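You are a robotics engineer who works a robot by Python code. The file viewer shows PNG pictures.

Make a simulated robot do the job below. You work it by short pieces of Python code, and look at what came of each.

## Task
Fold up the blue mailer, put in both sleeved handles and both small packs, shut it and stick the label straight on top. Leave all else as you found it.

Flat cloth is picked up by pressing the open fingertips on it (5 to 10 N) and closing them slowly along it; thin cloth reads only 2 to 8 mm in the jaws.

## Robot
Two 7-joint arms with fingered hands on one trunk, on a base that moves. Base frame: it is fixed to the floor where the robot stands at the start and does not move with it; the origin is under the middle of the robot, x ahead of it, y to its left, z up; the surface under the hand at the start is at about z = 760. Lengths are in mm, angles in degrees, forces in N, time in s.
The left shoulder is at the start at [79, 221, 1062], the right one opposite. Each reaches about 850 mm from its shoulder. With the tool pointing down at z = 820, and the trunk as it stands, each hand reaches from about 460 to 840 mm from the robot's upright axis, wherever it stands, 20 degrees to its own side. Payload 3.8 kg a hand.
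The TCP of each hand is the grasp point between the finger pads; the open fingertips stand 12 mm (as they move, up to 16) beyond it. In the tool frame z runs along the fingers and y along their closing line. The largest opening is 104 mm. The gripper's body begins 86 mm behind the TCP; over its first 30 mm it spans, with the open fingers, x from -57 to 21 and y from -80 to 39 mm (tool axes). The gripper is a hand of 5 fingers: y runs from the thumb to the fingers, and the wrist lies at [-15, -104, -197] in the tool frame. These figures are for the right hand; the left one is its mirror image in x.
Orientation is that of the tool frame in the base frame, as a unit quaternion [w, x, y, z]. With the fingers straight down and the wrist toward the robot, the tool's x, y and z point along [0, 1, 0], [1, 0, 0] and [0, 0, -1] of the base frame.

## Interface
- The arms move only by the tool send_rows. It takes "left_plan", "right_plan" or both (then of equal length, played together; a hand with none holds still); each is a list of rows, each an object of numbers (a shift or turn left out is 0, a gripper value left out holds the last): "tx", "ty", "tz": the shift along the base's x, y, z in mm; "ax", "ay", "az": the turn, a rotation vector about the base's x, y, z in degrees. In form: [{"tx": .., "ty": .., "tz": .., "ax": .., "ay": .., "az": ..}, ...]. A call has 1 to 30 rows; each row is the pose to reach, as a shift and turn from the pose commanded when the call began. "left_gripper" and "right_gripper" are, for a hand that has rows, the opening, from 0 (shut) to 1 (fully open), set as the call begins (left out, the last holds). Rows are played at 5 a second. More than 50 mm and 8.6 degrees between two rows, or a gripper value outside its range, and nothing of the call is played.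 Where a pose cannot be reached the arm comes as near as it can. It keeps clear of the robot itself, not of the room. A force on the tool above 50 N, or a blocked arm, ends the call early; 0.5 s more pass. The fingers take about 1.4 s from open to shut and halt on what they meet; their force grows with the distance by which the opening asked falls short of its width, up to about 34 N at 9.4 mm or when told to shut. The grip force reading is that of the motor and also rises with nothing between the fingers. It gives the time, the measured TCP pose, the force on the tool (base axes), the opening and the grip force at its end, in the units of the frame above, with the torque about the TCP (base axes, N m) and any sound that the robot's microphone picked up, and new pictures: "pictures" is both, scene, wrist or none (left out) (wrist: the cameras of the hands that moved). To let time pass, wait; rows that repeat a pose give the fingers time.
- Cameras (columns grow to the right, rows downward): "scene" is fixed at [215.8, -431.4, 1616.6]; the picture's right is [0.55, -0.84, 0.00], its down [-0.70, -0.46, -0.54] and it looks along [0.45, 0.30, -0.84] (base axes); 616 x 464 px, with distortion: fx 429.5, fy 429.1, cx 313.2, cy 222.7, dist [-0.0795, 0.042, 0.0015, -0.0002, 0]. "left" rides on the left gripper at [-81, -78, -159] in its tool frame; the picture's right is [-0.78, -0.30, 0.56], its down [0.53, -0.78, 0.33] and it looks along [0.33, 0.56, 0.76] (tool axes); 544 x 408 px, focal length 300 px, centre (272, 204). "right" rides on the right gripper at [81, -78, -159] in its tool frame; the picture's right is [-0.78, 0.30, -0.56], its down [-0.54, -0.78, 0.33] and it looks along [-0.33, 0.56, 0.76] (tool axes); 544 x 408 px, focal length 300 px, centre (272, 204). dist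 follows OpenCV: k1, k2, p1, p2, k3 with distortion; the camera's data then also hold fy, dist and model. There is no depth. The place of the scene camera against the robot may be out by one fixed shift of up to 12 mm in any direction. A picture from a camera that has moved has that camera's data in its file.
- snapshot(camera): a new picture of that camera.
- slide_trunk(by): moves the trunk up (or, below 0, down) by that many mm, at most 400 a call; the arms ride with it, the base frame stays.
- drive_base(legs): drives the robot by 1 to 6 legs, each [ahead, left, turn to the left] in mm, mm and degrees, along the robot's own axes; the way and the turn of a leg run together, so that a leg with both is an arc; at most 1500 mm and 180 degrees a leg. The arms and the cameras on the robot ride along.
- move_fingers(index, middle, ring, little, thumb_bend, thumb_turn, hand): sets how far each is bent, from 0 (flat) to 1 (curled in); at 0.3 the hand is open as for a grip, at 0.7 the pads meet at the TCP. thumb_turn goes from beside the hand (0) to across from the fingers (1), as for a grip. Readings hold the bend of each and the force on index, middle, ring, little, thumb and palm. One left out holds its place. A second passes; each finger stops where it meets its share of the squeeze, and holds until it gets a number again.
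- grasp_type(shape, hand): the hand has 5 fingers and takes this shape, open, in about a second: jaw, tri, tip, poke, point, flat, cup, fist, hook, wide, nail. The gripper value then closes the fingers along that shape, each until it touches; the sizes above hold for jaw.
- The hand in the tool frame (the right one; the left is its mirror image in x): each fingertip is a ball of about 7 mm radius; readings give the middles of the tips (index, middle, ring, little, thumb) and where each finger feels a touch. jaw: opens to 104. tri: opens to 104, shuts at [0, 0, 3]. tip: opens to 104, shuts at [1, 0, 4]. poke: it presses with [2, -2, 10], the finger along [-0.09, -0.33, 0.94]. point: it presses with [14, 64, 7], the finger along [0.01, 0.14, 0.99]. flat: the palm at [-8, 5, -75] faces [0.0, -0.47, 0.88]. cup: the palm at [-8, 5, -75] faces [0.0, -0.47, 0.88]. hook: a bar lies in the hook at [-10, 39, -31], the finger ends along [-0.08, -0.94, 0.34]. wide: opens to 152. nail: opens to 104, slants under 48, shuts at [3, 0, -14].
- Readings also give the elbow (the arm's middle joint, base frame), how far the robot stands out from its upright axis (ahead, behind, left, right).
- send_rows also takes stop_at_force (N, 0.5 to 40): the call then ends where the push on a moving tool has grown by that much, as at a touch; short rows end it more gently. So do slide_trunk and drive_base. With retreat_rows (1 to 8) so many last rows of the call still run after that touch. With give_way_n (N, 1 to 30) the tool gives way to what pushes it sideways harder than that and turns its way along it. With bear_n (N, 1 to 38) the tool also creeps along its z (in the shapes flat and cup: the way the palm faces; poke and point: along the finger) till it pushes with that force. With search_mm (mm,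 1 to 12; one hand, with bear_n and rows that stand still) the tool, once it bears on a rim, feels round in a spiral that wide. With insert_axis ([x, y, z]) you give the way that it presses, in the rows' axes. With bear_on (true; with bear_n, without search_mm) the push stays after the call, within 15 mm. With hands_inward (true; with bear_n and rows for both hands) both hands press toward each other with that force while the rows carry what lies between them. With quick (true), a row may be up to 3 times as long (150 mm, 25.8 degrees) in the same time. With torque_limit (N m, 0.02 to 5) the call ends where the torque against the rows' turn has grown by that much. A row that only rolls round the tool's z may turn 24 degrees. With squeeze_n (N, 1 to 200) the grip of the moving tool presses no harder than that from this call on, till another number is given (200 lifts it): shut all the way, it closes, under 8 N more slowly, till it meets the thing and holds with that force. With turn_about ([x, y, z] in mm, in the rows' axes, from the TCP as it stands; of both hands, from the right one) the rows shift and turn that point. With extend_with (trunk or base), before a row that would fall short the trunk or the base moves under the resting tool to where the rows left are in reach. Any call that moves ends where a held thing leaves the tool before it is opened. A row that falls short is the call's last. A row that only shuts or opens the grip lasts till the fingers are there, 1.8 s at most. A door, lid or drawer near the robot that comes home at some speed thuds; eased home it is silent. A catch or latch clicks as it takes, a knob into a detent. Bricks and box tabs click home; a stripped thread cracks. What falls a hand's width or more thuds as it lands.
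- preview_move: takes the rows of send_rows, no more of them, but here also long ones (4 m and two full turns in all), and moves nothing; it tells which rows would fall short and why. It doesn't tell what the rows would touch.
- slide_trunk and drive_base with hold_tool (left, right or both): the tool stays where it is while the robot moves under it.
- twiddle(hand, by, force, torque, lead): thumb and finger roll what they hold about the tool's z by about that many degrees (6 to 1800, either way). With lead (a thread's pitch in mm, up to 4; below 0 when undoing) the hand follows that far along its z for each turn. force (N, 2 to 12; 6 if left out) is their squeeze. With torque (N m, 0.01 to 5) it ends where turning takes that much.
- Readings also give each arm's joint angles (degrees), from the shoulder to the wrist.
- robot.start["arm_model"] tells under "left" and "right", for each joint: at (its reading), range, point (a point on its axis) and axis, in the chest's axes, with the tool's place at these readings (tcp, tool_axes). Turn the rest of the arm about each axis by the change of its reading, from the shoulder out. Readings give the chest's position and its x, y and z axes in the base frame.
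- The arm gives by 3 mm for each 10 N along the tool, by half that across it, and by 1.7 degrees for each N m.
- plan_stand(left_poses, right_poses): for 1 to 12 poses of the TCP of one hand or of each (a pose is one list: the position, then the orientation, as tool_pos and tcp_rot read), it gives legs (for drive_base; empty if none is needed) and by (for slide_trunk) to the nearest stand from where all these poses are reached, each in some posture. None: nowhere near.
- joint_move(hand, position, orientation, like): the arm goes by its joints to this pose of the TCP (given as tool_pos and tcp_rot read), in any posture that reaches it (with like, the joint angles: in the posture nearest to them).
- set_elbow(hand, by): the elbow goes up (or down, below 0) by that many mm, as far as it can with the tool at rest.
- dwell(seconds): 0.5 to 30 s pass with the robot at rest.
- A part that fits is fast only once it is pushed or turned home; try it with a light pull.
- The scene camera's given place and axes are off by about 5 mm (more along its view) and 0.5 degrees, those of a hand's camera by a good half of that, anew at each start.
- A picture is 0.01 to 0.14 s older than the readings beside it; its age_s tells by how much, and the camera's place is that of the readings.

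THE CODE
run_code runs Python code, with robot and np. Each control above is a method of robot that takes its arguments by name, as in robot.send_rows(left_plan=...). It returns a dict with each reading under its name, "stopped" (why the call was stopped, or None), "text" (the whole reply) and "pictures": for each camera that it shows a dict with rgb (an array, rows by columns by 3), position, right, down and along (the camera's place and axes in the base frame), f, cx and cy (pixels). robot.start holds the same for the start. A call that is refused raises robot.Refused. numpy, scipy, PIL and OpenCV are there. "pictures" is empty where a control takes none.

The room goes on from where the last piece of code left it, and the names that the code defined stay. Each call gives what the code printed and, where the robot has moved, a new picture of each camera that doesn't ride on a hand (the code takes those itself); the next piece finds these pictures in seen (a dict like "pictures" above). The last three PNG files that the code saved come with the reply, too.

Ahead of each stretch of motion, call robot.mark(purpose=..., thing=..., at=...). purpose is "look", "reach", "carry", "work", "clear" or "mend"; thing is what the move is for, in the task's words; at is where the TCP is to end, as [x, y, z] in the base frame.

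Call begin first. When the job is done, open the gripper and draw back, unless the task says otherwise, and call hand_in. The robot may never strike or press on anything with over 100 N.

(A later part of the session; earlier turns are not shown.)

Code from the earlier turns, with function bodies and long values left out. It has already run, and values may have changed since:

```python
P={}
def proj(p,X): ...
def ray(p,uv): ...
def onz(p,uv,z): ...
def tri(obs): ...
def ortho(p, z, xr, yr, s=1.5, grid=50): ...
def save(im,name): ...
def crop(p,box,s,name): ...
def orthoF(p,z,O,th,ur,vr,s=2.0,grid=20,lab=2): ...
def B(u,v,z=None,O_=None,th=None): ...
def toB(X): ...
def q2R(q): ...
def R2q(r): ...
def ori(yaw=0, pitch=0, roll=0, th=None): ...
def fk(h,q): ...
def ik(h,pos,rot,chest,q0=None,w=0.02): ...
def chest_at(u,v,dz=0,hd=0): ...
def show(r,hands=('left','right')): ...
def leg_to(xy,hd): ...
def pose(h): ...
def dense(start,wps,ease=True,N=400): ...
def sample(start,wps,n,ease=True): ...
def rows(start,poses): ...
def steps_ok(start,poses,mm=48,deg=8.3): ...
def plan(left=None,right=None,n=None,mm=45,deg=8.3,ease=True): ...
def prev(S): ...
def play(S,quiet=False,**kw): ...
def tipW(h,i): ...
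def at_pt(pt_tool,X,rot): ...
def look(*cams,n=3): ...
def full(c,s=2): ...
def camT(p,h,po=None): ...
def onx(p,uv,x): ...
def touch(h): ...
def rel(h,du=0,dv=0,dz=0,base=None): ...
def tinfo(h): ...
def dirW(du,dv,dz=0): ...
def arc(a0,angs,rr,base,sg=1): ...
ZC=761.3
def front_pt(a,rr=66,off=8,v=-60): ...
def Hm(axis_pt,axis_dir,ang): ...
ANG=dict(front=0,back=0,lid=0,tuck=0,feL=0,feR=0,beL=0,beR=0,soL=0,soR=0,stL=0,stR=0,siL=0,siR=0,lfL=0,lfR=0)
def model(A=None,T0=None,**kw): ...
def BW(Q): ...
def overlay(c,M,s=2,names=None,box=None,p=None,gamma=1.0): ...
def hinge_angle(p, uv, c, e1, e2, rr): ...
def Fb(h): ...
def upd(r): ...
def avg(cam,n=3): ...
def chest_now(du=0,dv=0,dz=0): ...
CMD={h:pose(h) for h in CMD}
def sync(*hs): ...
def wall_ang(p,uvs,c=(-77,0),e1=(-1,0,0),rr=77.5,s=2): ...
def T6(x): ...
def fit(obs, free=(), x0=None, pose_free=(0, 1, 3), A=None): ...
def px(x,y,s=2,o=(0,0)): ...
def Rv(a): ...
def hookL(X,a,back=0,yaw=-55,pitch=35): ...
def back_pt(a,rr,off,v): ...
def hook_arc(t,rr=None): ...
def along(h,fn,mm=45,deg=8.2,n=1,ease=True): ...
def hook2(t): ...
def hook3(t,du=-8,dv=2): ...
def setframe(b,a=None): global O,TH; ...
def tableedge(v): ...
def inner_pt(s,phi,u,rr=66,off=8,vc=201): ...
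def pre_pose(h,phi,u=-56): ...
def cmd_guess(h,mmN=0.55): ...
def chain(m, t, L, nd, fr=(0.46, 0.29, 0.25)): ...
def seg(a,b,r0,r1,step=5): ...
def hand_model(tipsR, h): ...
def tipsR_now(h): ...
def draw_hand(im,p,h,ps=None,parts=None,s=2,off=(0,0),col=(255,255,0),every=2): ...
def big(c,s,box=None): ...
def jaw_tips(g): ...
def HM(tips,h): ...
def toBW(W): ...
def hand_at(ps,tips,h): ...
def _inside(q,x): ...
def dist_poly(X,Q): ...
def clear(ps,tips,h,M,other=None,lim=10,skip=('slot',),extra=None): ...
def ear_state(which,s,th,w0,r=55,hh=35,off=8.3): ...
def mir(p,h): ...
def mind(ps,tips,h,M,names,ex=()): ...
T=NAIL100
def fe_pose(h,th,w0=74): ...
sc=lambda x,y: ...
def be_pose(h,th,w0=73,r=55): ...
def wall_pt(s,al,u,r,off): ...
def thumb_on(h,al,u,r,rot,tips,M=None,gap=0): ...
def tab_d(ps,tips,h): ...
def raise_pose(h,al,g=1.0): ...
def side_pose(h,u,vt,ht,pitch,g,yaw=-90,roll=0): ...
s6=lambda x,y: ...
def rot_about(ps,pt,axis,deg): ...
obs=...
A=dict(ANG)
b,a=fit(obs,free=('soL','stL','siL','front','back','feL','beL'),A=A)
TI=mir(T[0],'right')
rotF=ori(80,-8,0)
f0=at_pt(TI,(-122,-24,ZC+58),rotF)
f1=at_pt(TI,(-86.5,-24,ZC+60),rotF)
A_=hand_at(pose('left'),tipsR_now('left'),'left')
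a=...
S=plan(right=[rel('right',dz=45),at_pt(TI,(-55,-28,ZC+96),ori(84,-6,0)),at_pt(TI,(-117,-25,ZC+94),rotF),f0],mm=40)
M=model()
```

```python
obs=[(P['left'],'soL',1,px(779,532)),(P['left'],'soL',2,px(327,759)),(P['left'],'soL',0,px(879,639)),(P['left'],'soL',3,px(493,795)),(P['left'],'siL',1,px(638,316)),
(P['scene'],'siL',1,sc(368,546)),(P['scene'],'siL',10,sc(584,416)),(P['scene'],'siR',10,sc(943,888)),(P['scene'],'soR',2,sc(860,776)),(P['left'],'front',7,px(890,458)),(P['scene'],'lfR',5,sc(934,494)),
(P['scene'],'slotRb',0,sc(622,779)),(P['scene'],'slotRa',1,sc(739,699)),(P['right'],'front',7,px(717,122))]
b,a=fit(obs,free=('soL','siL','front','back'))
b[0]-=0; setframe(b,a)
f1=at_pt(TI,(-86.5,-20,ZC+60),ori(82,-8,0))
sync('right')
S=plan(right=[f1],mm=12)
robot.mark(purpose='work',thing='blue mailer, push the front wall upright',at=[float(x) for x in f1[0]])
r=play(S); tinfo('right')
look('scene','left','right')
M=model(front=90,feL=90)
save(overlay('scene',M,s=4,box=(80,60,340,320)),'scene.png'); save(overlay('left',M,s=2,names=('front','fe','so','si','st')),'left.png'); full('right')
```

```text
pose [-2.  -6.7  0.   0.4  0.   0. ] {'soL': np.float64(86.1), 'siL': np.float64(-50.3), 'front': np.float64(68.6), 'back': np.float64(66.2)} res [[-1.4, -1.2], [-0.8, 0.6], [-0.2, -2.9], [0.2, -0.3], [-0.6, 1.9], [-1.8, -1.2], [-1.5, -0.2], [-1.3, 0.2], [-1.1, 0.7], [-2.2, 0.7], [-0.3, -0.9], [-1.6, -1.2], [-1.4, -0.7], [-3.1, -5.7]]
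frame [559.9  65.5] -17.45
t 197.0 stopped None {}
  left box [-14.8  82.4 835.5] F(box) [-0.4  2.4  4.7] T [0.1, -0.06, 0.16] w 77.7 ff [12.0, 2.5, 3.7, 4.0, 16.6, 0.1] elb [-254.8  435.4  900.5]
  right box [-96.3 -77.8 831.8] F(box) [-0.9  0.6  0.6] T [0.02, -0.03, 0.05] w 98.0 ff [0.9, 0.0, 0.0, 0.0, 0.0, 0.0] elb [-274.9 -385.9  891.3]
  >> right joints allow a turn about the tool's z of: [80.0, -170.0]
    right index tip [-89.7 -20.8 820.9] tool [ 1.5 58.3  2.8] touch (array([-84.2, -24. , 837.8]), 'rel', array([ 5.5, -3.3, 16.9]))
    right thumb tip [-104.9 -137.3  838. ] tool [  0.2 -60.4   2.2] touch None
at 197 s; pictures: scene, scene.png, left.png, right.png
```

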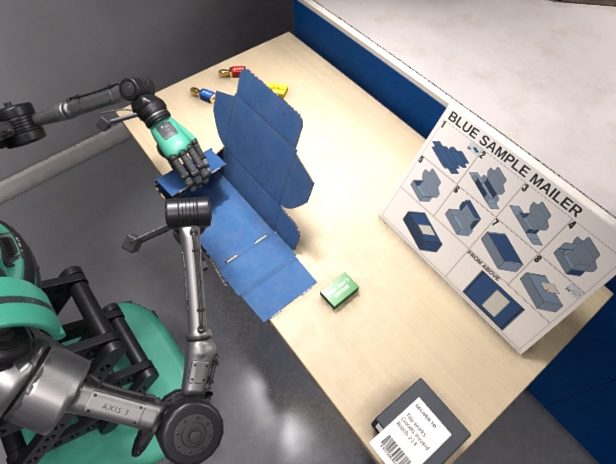

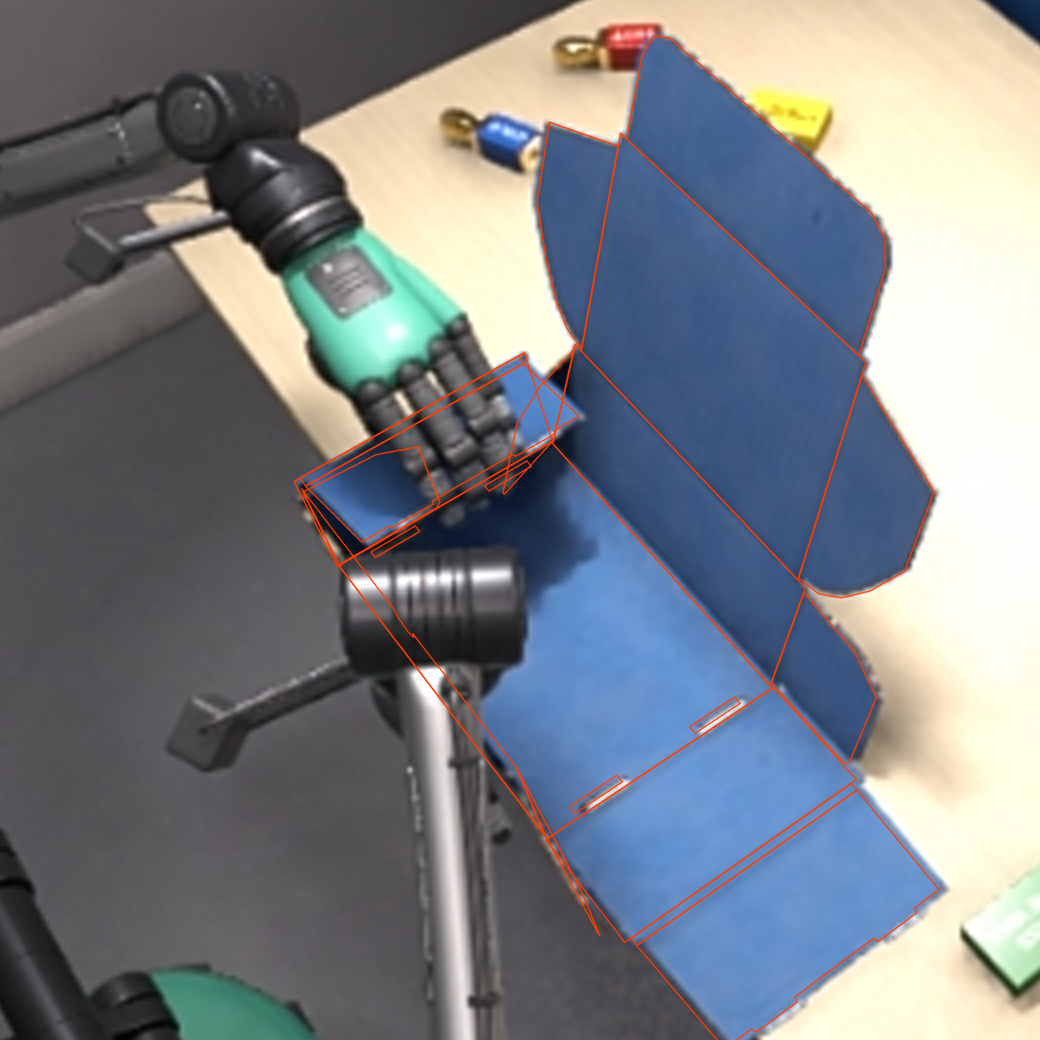

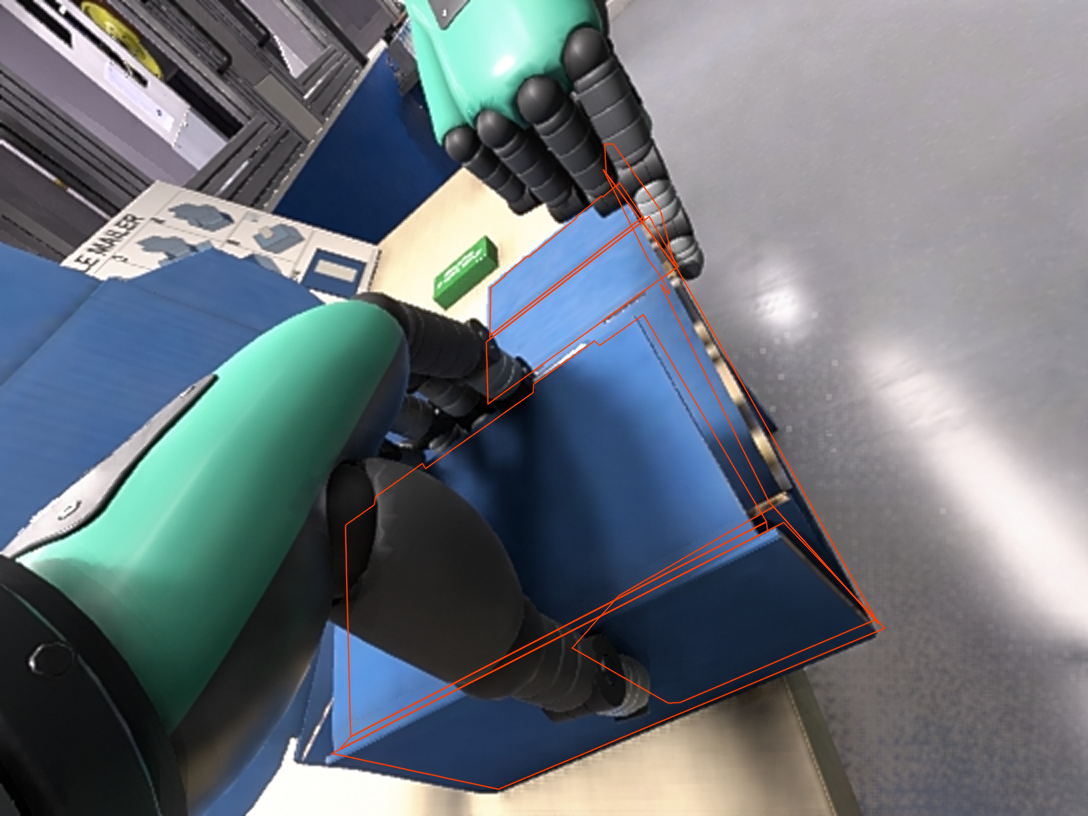

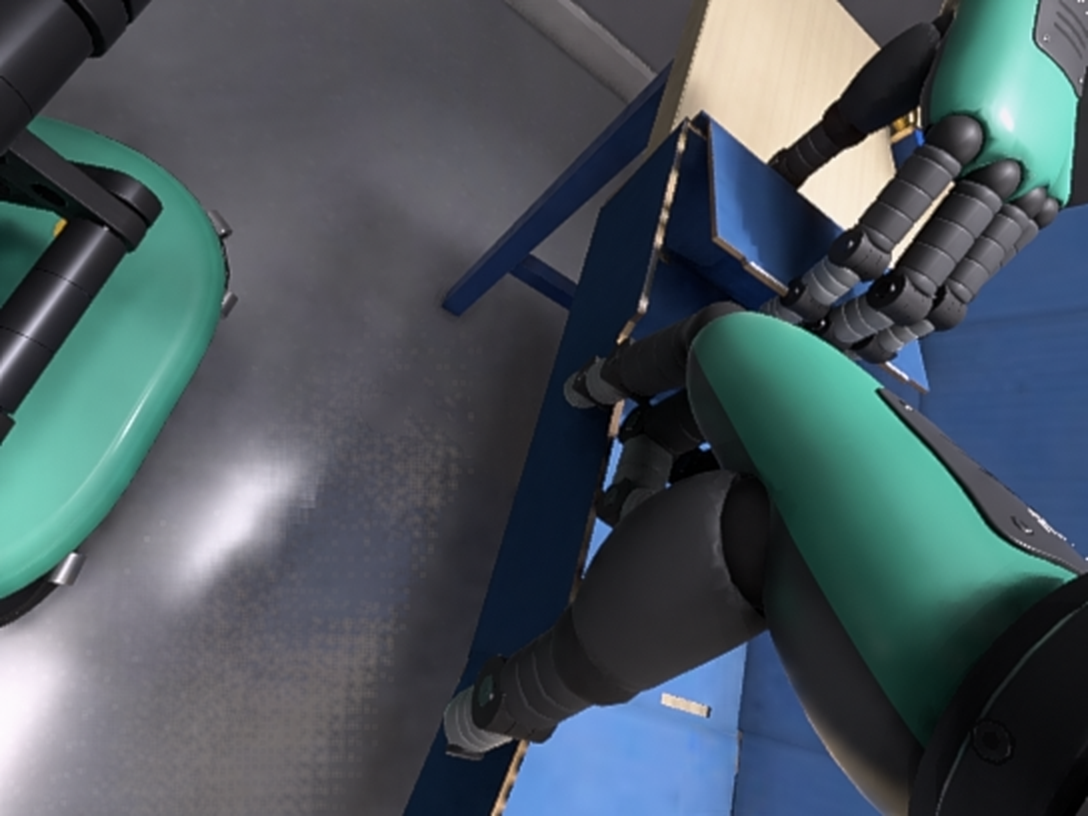

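```python
rotK=ori(64,56,0)
k0=at_pt(TI,(170,-157,ZC+160),rotK)
S=plan(right=[at_pt(TI,(-97,-26,ZC+104),ori(80,0,0)),at_pt(TI,(0,-130,ZC+150),ori(72,26,0)),at_pt(TI,(110,-212,ZC+162),ori(65,50,0)),at_pt(TI,(168,-206,ZC+160),rotK),k0],mm=42)
M=model(front=85,feL=90); A_=hand_at(pose('left'),tipsR_now('left'),'left')
for a in S['right']: print(toB(a[0]+a[1].apply(TI)).round(0),clear(a,T,'right',M,A_,lim=12))
k1=at_pt(TI,(125,-157,ZC+167),rotK); k2=at_pt(TI,(86,-157,ZC+169),rotK)
print(clear(k2,T,'right',model(front=85,back=89,lid=7,lfR=5),A_,lim=20)); print(clear(pose('left'),tipsR_now('left'),'left',model(back=89,lid=7),lim=30))
prev({'right':S['right']+[k1,k2]})
```

```text
[-94. -21. 844.] front:index 3
[-97. -26. 865.] 
[-90. -37. 877.] 
[-72. -58. 889.] 
[-44. -88. 900.] 
[ -12. -119.  908.] 
[  17. -146.  915.] 
[  46. -175.  919.] 
[  77. -199.  921.] 
[ 108. -212.  923.] 
[ 148. -211.  922.] 
[ 168. -205.  921.] 
[ 170. -184.  921.] 
[ 170. -157.  921.] lfR:index -3
lfR:index -1
lid:palmlittle 27 soL:thumb -1 stL:thumb 5 siL:index -4 lfL:palmlittle 28
preview 16 rows: every row is in reach
right fingertips at the last pose, as now bent (base frame): [[595.0, -109.0, 929.0], [549.0, -172.0, 906.0], [555.0, -188.0, 908.0], [560.0, -201.0, 910.0], [549.0, -158.0, 832.0]]
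at 197 s; pictures: scene
```

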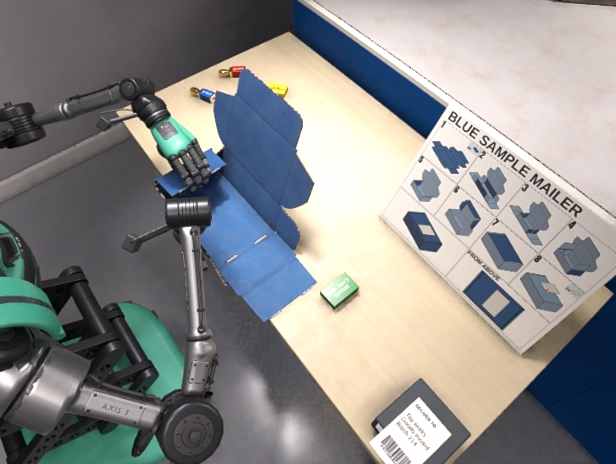

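```python
k0=at_pt(TI,(176,-159,ZC+160),rotK)
S=plan(right=[at_pt(TI,(-97,-26,ZC+104),ori(80,0,0)),at_pt(TI,(0,-130,ZC+150),ori(72,26,0)),at_pt(TI,(110,-212,ZC+162),ori(65,50,0)),at_pt(TI,(172,-204,ZC+160),rotK),k0],mm=42)
robot.mark(purpose='reach',thing='blue mailer, lid flap (to pull the back wall)',at=[float(x) for x in k0[0]])
r=play(S,quiet=True)
k2=at_pt(TI,(90,-157,ZC+169),rotK)
robot.mark(purpose='work',thing='blue mailer, pull the back wall upright',at=[float(x) for x in k2[0]])
r=play(plan(right=[k1,k2],mm=20)); tinfo('right'); tinfo('left')
look('scene','left','right')
M=model(front=84,feL=90,back=87,lid=6,beL=90)
save(overlay('scene',M,s=4,box=(80,60,340,320)),'scene.png'); full('left'); save(overlay('right',M,s=2),'right.png')
```

```text
t 202.1 stopped None {}
  left box [-15.1  81.  833.4] F(box) [-1.5  1.8 -0.5] T [-0.11, -0.05, -0.21] w 71.4 ff [12.3, 3.6, 4.5, 3.6, 21.2, 0.0] elb [-261.2  431.6  899.2]
  right box [  75.  -187.7  882.8] F(box) [ 1.  -0.8  0.3] T [0.05, 0.02, 0.01] w 99.2 ff [1.1, 0.1, 0.0, 0.0, 0.0, 0.1] elb [-328.6 -340.8  828. ]
  >> right joints allow a turn about the tool's z of: [210.0, -120.0]
    right index tip [  90.6 -156.4  931.3] tool [ 0.1 59.8  1.8] touch (array([  51.6, -202.5,  944. ]), 'rel', array([-39. , -46.1,  12.6]))
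    right thumb tip [  60.4 -216.2  831.5] tool [  0.2 -60.4   2.2] touch None
    left index tip [-21.3  42.3 842.3] tool [-6.3 39.4  4.3] touch (array([-21.7,  46.2, 853.3]), 'rel', array([-0.4,  3.9, 11. ]))
    left middle tip [ -4.   44.5 842.2] tool [11.  37.4  3.8] touch (array([ -3.5,  44.5, 853.8]), 'rel', array([ 0.5,  0. , 11.5]))
    left ring tip [ 11.8  40.9 847.4] tool [26.8 42.5  0.2] touch (array([ 12.5,  43.9, 853. ]), 'rel', array([0.8, 3. , 5.6]))
    left little tip [ 27.5  44.6 860.6] tool [ 42.6  43.4 -13.4] touch (array([ 26.3,  44.3, 855.3]), 'rel', array([-1.2, -0.3, -5.3]))
    left thumb tip [-14.2 124.2 814.9] tool [  1.  -46.9   3.2] touch (array([-15.7, 120.3, 818. ]), 'rel', array([-1.5, -3.9,  3.1]))
at 202 s; pictures: scene, scene.png, left.png, right.png
```

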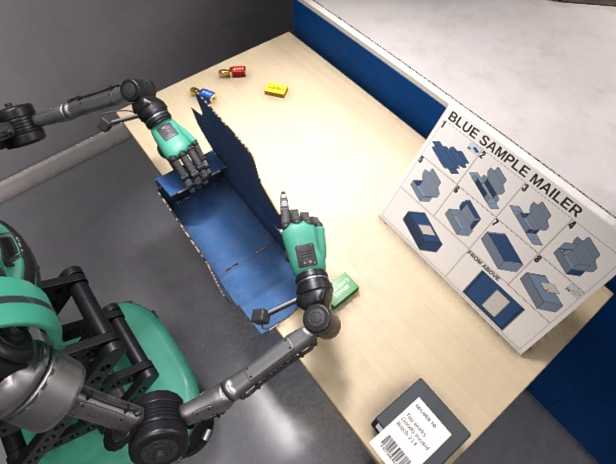

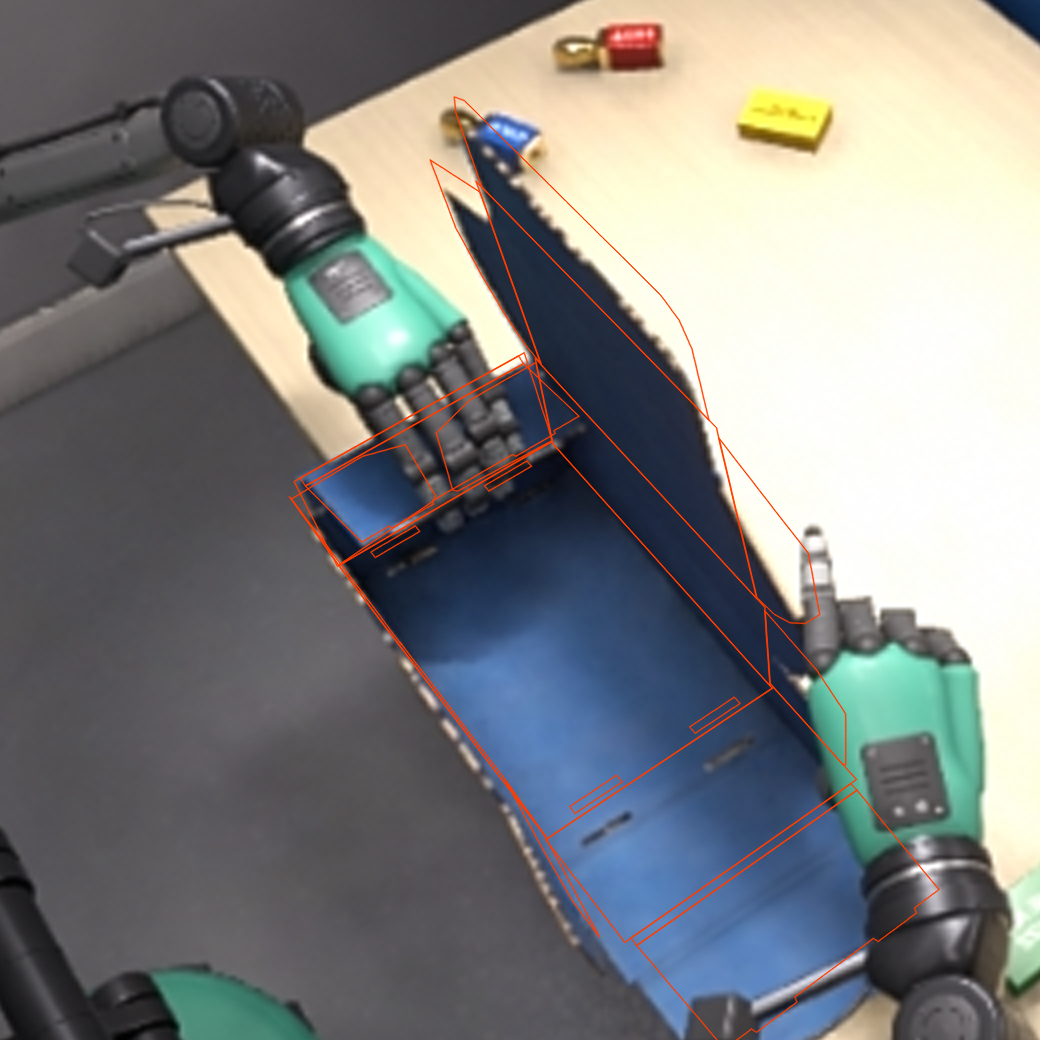

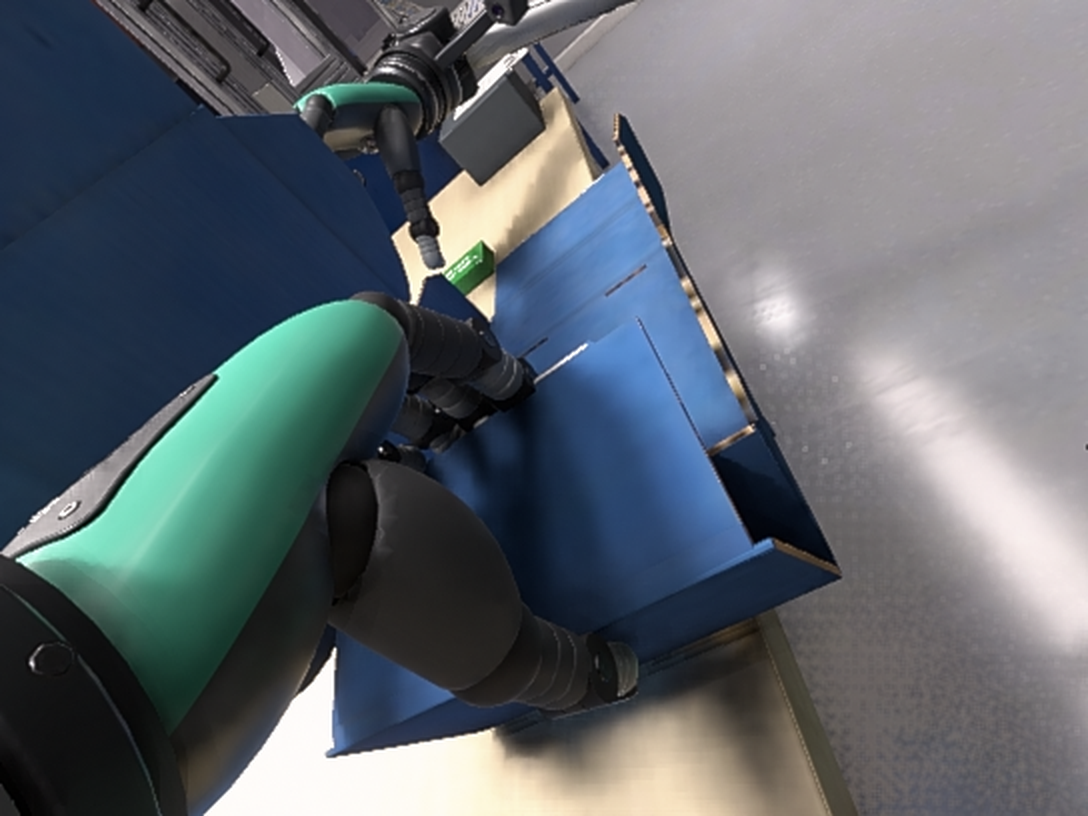

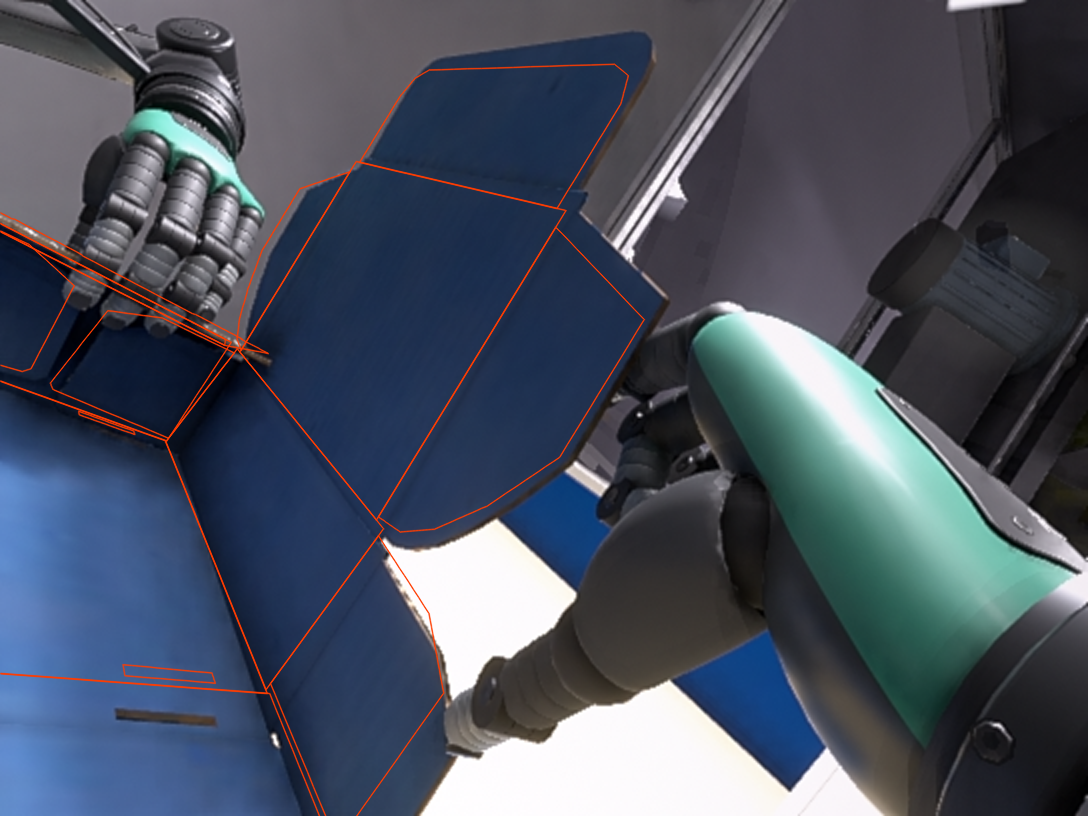

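```python
obs=[(P['left'],'soL',1,px(772,539)),(P['left'],'soL',2,px(327,754)),(P['left'],'soL',0,px(840,576)),(P['left'],'siL',1,px(638,319)),(P['left'],'front',7,px(756,425)),
(P['scene'],'siL',1,sc(366,548)),(P['scene'],'siL',10,sc(585,428)),(P['scene'],'slotRb',0,sc(629,815)),(P['scene'],'slotRb',2,sc(584,844)),(P['scene'],'slotRa',1,sc(749,739)),(P['scene'],'slotRa',3,sc(708,770)),(P['scene'],'slotLb',1,sc(387,571)),(P['scene'],'slotLb',3,sc(435,549)),
(P['right'],'slotRa',0,px(116,709)),(P['right'],'slotRa',2,px(216,725)),(P['right'],'lfR',5,px(666,299)),(P['right'],'back',1,px(385,556)),(P['right'],'back',3,px(166,444)),(P['right'],'siL',10,px(270,362)),(P['right'],'beL',2,px(65,388)),(P['right'],'feL',2,px(48,378)),(P['scene'],'lfL',5,sc(446,192))]
A=dict(ANG);A.update(soL=68,feL=88,beL=88,front=85,back=88,lid=6,siL=-30)
b,a=fit(obs,free=('soL','siL','front','back','lid','feL','beL'),pose_free=(0,1,2,3,4,5),A=A)
M=model(a,T0=T6(b))
for n in('base','feL','beL','stL','siL','siR'): print(n,(M[n]-[0,0,ZC]).round(0).tolist()[:6])
save(overlay('left',M,s=2,names=('front','fe','so','si','st')),'left.png'); save(overlay('right',M,s=2),'right.png'); crop(P['scene'],(260,230,400,350),7,'c.png')
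```

```text
pose [ -2.1 -21.9   1.3  -1.8   0.3   0.2] {'soL': np.float64(70.1), 'siL': np.float64(-33.1), 'front': np.float64(82.5), 'back': np.float64(92.0), 'lid': np.float64(5.9), 'feL': np.float64(90.6), 'beL': np.float64(61.6)} res [[-1.3, -0.5], [-1.8, -0.0], [-0.1, -0.4], [-0.1, 1.4], [0.5, -0.2], [-0.8, -1.1], [-0.4, -1.2], [-0.2, -2.6], [0.2, -0.4], [0.1, -2.7], [0.2, -1.5], [1.1, 0.8], [-0.6, -1.5], [-1.6, -0.0], [-0.6, 1.3], [0.8, 0.8], [0.7, -1.9], [4.4, 5.8], [-1.8, -1.1], [0.1, 0.3], [-5.5, -0.5], [-3.8, -0.4]]
base [[-83.0, -139.0, 1.0], [71.0, -144.0, 1.0], [79.0, 96.0, 1.0], [-75.0, 100.0, 2.0]]
feL [[-76.0, 98.0, 5.0], [-7.0, 96.0, 14.0], [-5.0, 95.0, 17.0], [-12.0, 95.0, 71.0], [-38.0, 96.0, 79.0], [-85.0, 98.0, 76.0]]
beL [[78.0, 94.0, 4.0], [19.0, 128.0, 3.0], [16.0, 130.0, 6.0], [15.0, 130.0, 59.0], [36.0, 117.0, 71.0], [76.0, 93.0, 75.0]]
stL [[-71.0, 127.0, 76.0], [-71.0, 122.0, 74.0], [77.0, 117.0, 73.0], [77.0, 122.0, 75.0]]
siL [[-71.0, 122.0, 74.0], [-71.0, 48.0, 92.0], [-54.0, 47.0, 92.0], [-53.0, 44.0, 92.0], [-27.0, 43.0, 92.0], [-26.0, 46.0, 92.0]]
siR [[-82.0, -224.0, 1.0], [-82.0, -300.0, 1.0], [-65.0, -300.0, 1.0], [-64.0, -303.0, 1.0], [-38.0, -304.0, 0.0], [-37.0, -301.0, 0.0]]
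at 202 s; pictures: left.png, right.png, c.png
```

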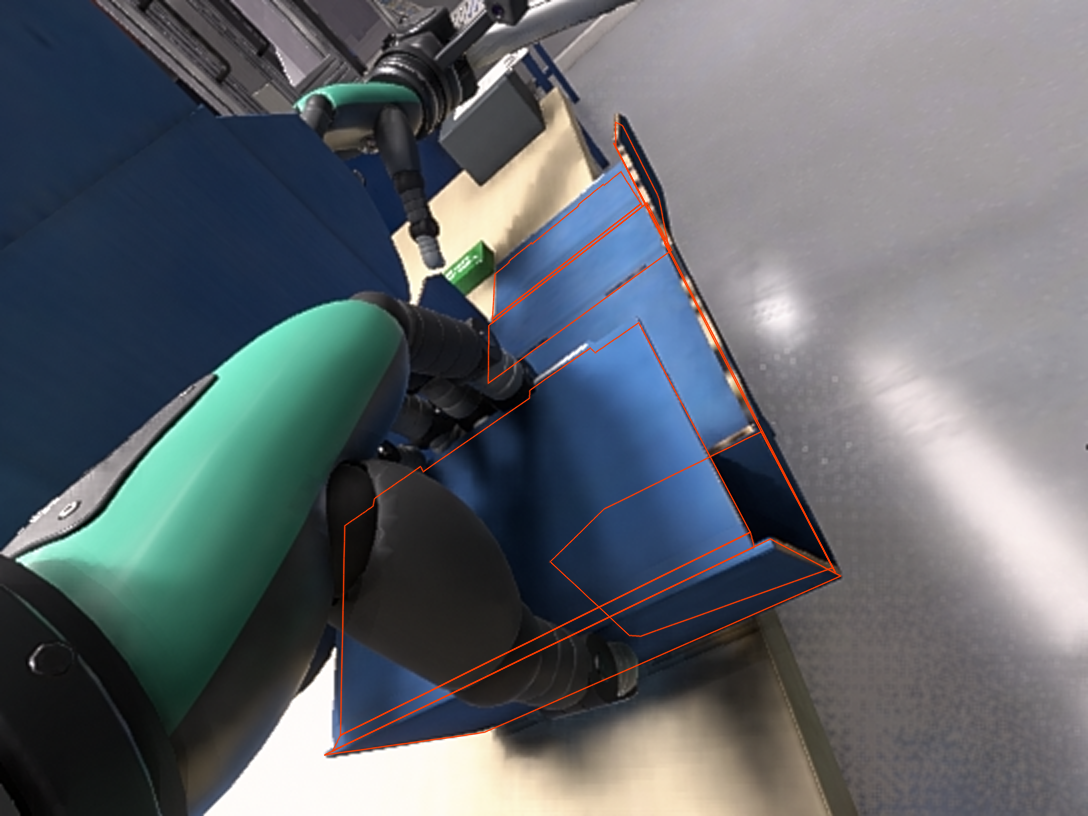

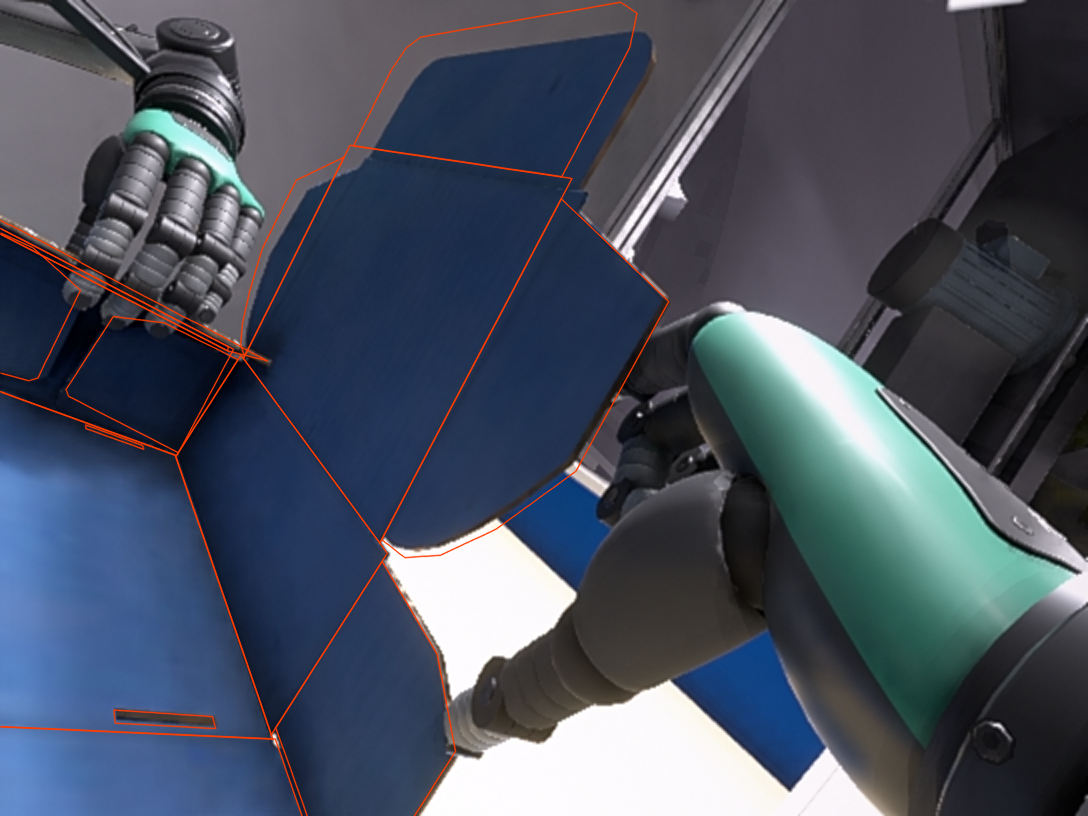

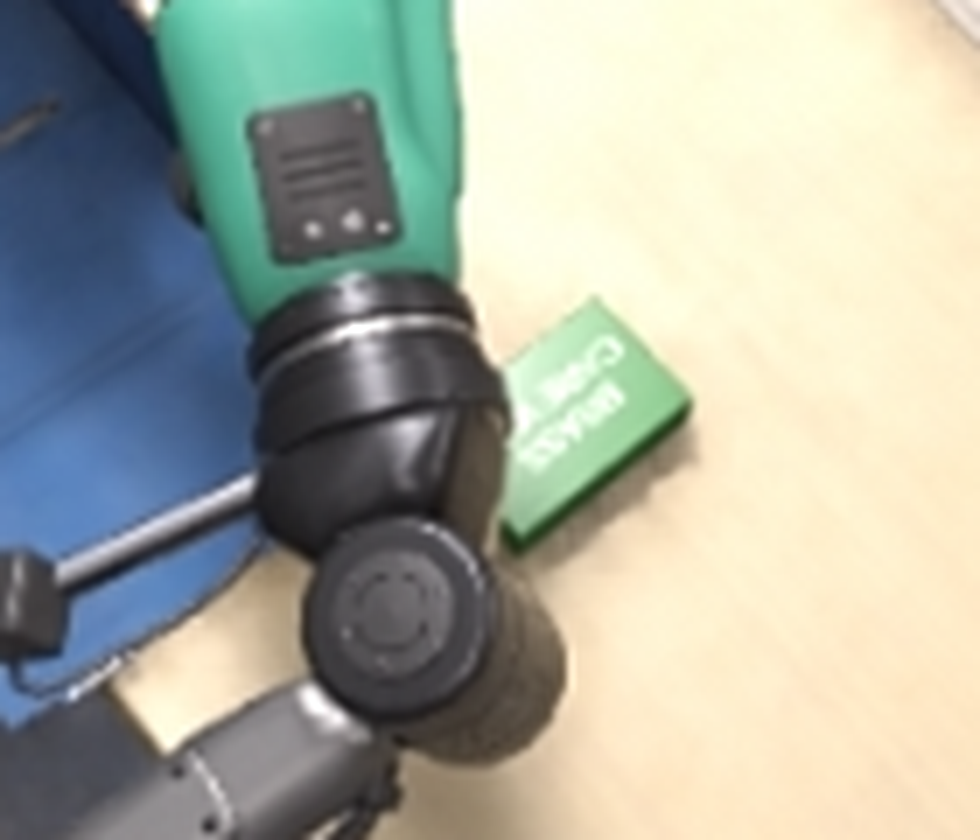

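```python
b0=b.copy(); hingeW=B(-5,120,ZC+75)
setframe(b,a)
UAX=dirW(1,0,0)
st=CMD['left']
Q=[rot_about(st,hingeW,UAX,d) for d in (2.5,5.5,8.5,11,11)]
robot.mark(purpose='work',thing='blue mailer, roll the left inner wall in',at=[float(x) for x in Q[-1][0]])
r=play({'left':Q},squeeze_n=15); tinfo('left'); tinfo('right')
look('scene','left','right')
M=model()
save(overlay('scene',M,s=4,box=(80,60,340,320)),'scene.png'); full('left'); full('right')
```

```text
frame [551.3  45.2] -19.21
t 204.1 stopped None {}
  left box [-18.1 102.5 826.5] F(box) [-1.7  0.6  0. ] T [-0.23, -0.04, -0.13] w 71.0 ff [8.9, 2.1, 3.6, 3.9, 14.9, 0.0] elb [-254.   440.2  912.1]
  right box [  82.4 -163.3  882.7] F(box) [ 0.4 -1.5 -0.7] T [0.08, 0.02, 0.02] w 98.0 ff [1.0, 0.0, 0.0, 0.0, 0.0, 0.0] elb [-309.9 -329.8  827.4]
  >> left joints allow a turn about the tool's z of: [150.0, -180.0]
    left index tip [-22.7  61.4 828.7] tool [-6.2 40.8  3.8] touch (array([-23.5,  63.9, 838.9]), 'rel', array([-0.8,  2.5, 10.2]))
    left middle tip [ -7.3  65.  827.3] tool [ 9.3 37.6  5. ] touch (array([ -5.4,  63.2, 838.9]), 'rel', array([ 2. , -1.8, 11.6]))
    left ring tip [ 11.5  60.6 832. ] tool [28.  43.3  1.4] touch (array([ 11.9,  64.1, 838.5]), 'rel', array([0.5, 3.5, 6.5]))
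    left little tip [ 25.7  63.3 846.9] tool [ 42.6  43.4 -13.4] touch (array([ 24.8,  64.6, 841.1]), 'rel', array([-1. ,  1.3, -5.8]))
    left thumb tip [-20.8 147.8 816.5] tool [ -1.1 -46.3   3.1] touch (array([-20.2, 146.1, 837.8]), 'rel', array([ 0.5, -1.6, 21.3]))
    right index tip [  96.7 -132.4  929.1] tool [ 0.1 57.5  2.2] touch (array([  65. , -169.9,  939.9]), 'rel', array([-31.7, -37.4,  10.8]))
    right thumb tip [  68.7 -192.3  831.4] tool [  0.2 -60.4   2.2] touch None
at 204 s; pictures: scene, scene.png, left.png, right.png
```

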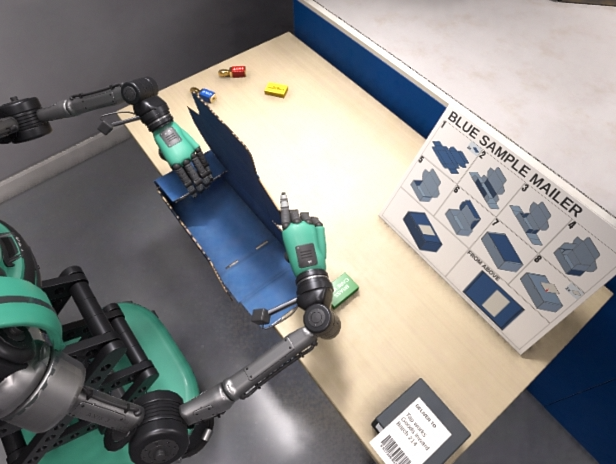

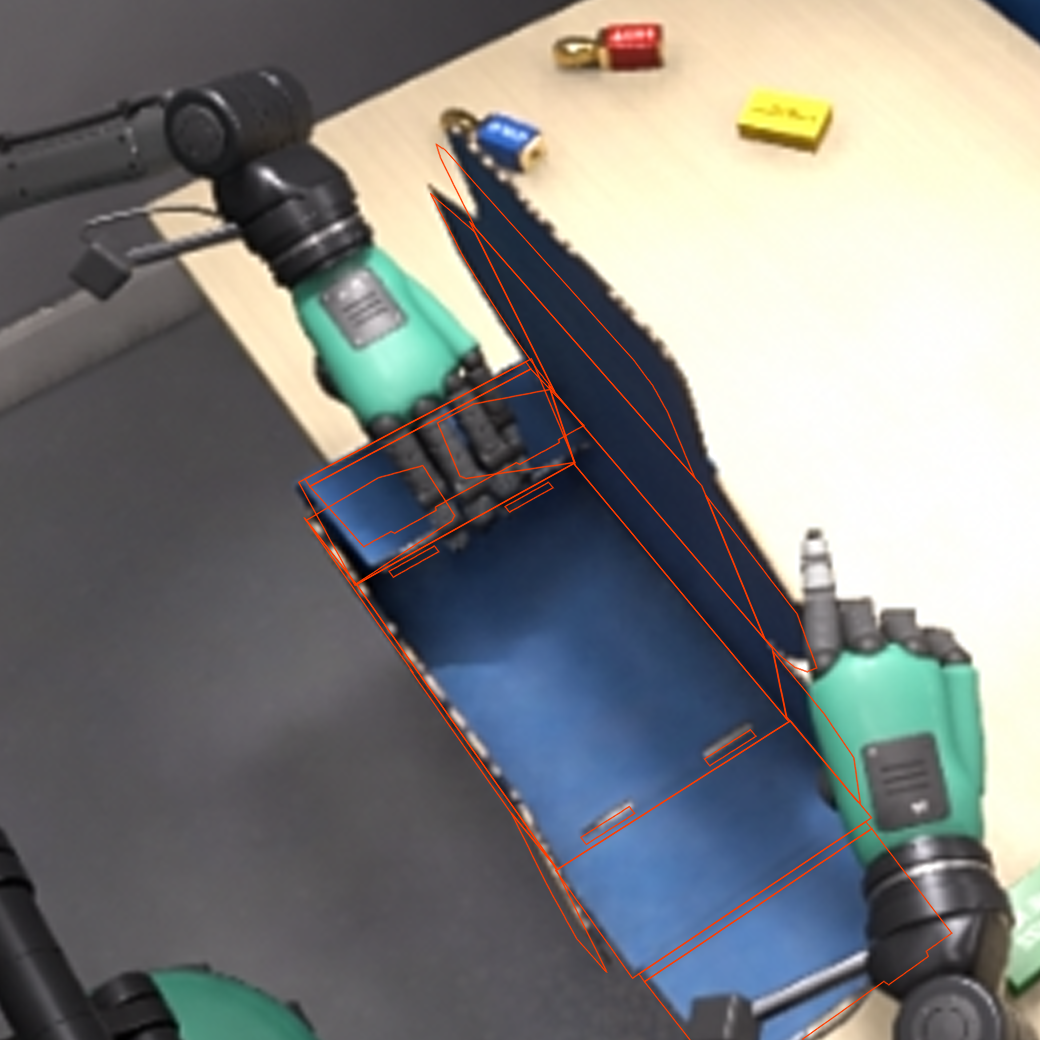

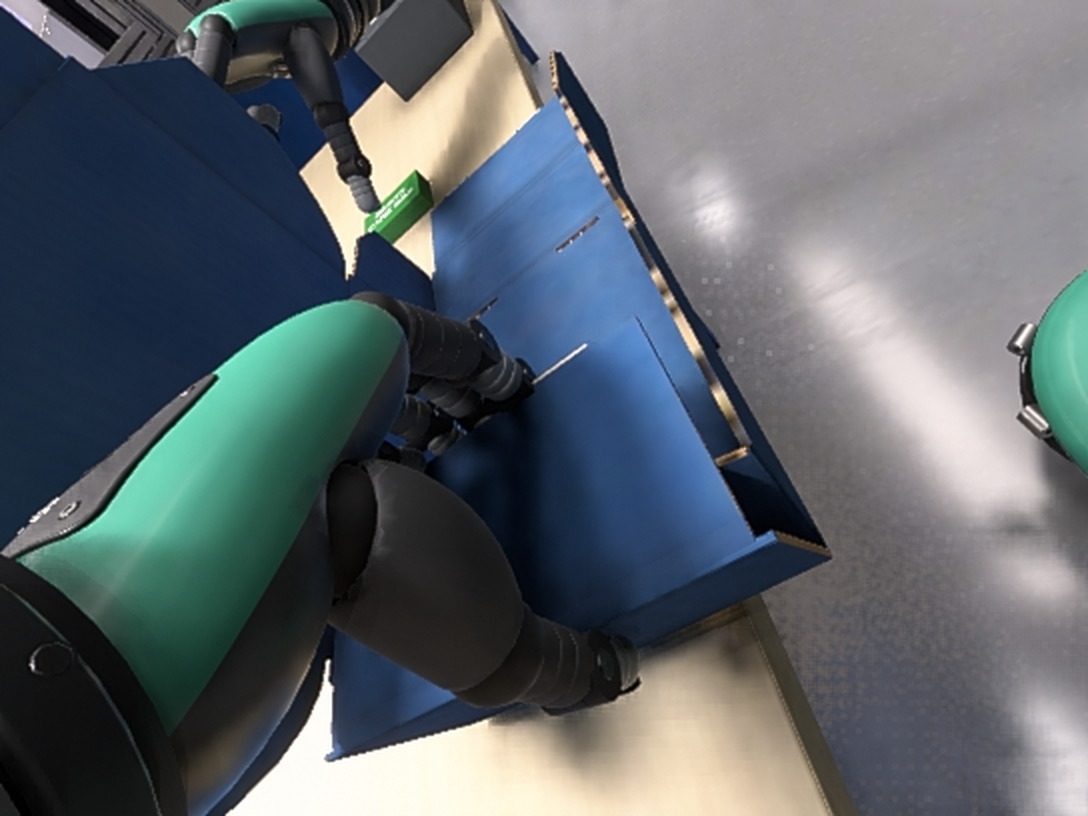

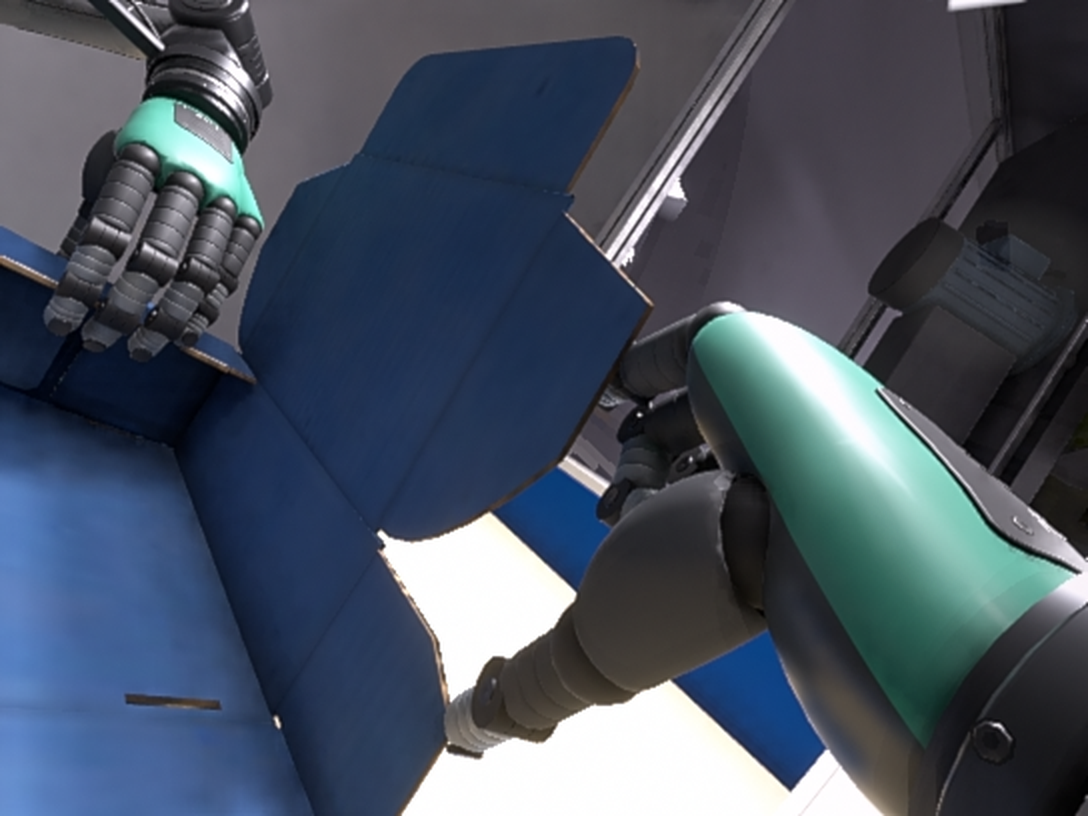

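```python
ANG.update(front=86,back=88,lid=4,feL=88,beL=88,soL=73,stL=129,siL=-24)
Bh=at_pt(TI,(-2,-84,ZC+11),ori(88,-2,0))
S=plan(right=[at_pt(TI,(112,-160,ZC+166),rotK),at_pt(TI,(104,-208,ZC+160),ori(68,48,0)),at_pt(TI,(40,-208,ZC+135),ori(76,30,0)),at_pt(TI,(4,-140,ZC+70),ori(85,8,0)),at_pt(TI,(-2,-86,ZC+32),ori(88,-2,0)),Bh],mm=40)
M=model()
for a in S['right']: print(toB(a[0]+a[1].apply(TI)).round(0),clear(a,T,'right',M,None,lim=12))
r=prev(S)
```

```text
[ 111. -153.  928.] lfR:index 7
[ 110. -186.  925.] 
[ 101. -209.  920.] 
[  77. -210.  912.] 
[  46. -209.  900.] 
[  29. -200.  885.] 
[  15. -177.  863.] 
[   6. -149.  839.] 
[   1. -116.  818.] 
[ -2. -87. 796.] 
[ -2. -84. 772.] base:index 3 soR:thumb 7 stR:thumb 6 siR:thumb 6 table:index 4
preview 11 rows: every row is in reach
right fingertips at the last pose, as now bent (base frame): [[522.0, -34.0, 772.0], [508.0, -93.0, 824.0], [522.0, -102.0, 831.0], [533.0, -107.0, 837.0], [479.0, -144.0, 776.0]]
at 204 s; pictures: scene
```

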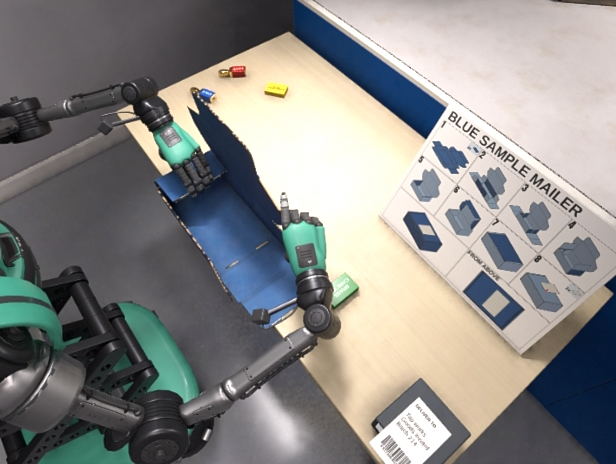

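```python
robot.mark(purpose='reach',thing='blue mailer, hold the floor down',at=[float(x) for x in Bh[0]])
r=play(S,quiet=True)
robot.mark(purpose='work',thing='blue mailer, hold the floor down',at=[float(x) for x in Bh[0]])
r=play({'right':[CMD['right']]*4},bear_n=26,bear_on=True); tinfo('left'); tinfo('right')
look('scene','left','right')
M=model()
save(overlay('scene',M,s=4,box=(80,60,340,320)),'scene.png'); save(overlay('left',M,s=2,names=('front','fe','so','si','st')),'left.png'); save(overlay('right',M,s=2),'right.png')
```

```text
t 208.1 stopped None {}
  left box [-18.3 102.6 824.1] F(box) [ 1.8  0.6 -0.1] T [-0.2, -0.04, 0.0] w 71.5 ff [8.5, 2.1, 3.4, 3.9, 13.8, 0.1] elb [-252.   443.3  912.6]
  right box [  -4.1 -142.4  769.2] F(box) [-1.8 -2.1 22.4] T [0.67, -0.23, 0.03] w 96.3 ff [16.4, 0.0, 0.0, 0.1, 6.0, 0.1] elb [-284.2 -378.5  880.9]
  >> right joints allow a turn about the tool's z of: [130.0, -140.0]
    left index tip [-23.   61.5 826.4] tool [-6.2 40.8  3.8] touch (array([-24.5,  62.5, 836.4]), 'rel', array([-1.5,  1. , 10. ]))
    left middle tip [ -5.5  64.9 825.1] tool [11.4 37.9  4.9] touch (array([ -5.7,  63.8, 835.9]), 'rel', array([-0.2, -1.1, 10.9]))
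    left ring tip [ 10.1  61.1 829.6] tool [26.9 42.9  1.3] touch (array([ 11. ,  63.9, 836.1]), 'rel', array([0.9, 2.8, 6.6]))
    left little tip [ 24.9  65.1 843. ] tool [ 42.   41.5 -12.3] touch (array([ 25.2,  64.5, 839.7]), 'rel', array([ 0.3, -0.6, -3.2]))
    left thumb tip [-21.  147.9 814.1] tool [ -1.1 -46.3   3.1] touch (array([-20.9, 147. , 835.6]), 'rel', array([ 0.2, -0.9, 21.5]))
    right index tip [ -2.  -82.2 768.1] tool [ 0.1 60.3  0.7] touch (array([ -5. , -77.7, 762.7]), 'rel', array([-3. ,  4.5, -5.4]))
    right thumb tip [  -5.8 -203.2  768.5] tool [ -0.5 -60.8   1.1] touch (array([  -5.8, -202.3,  762.5]), 'rel', array([-0. ,  0.9, -6. ]))
at 209 s; pictures: scene, scene.png, left.png, right.png
```

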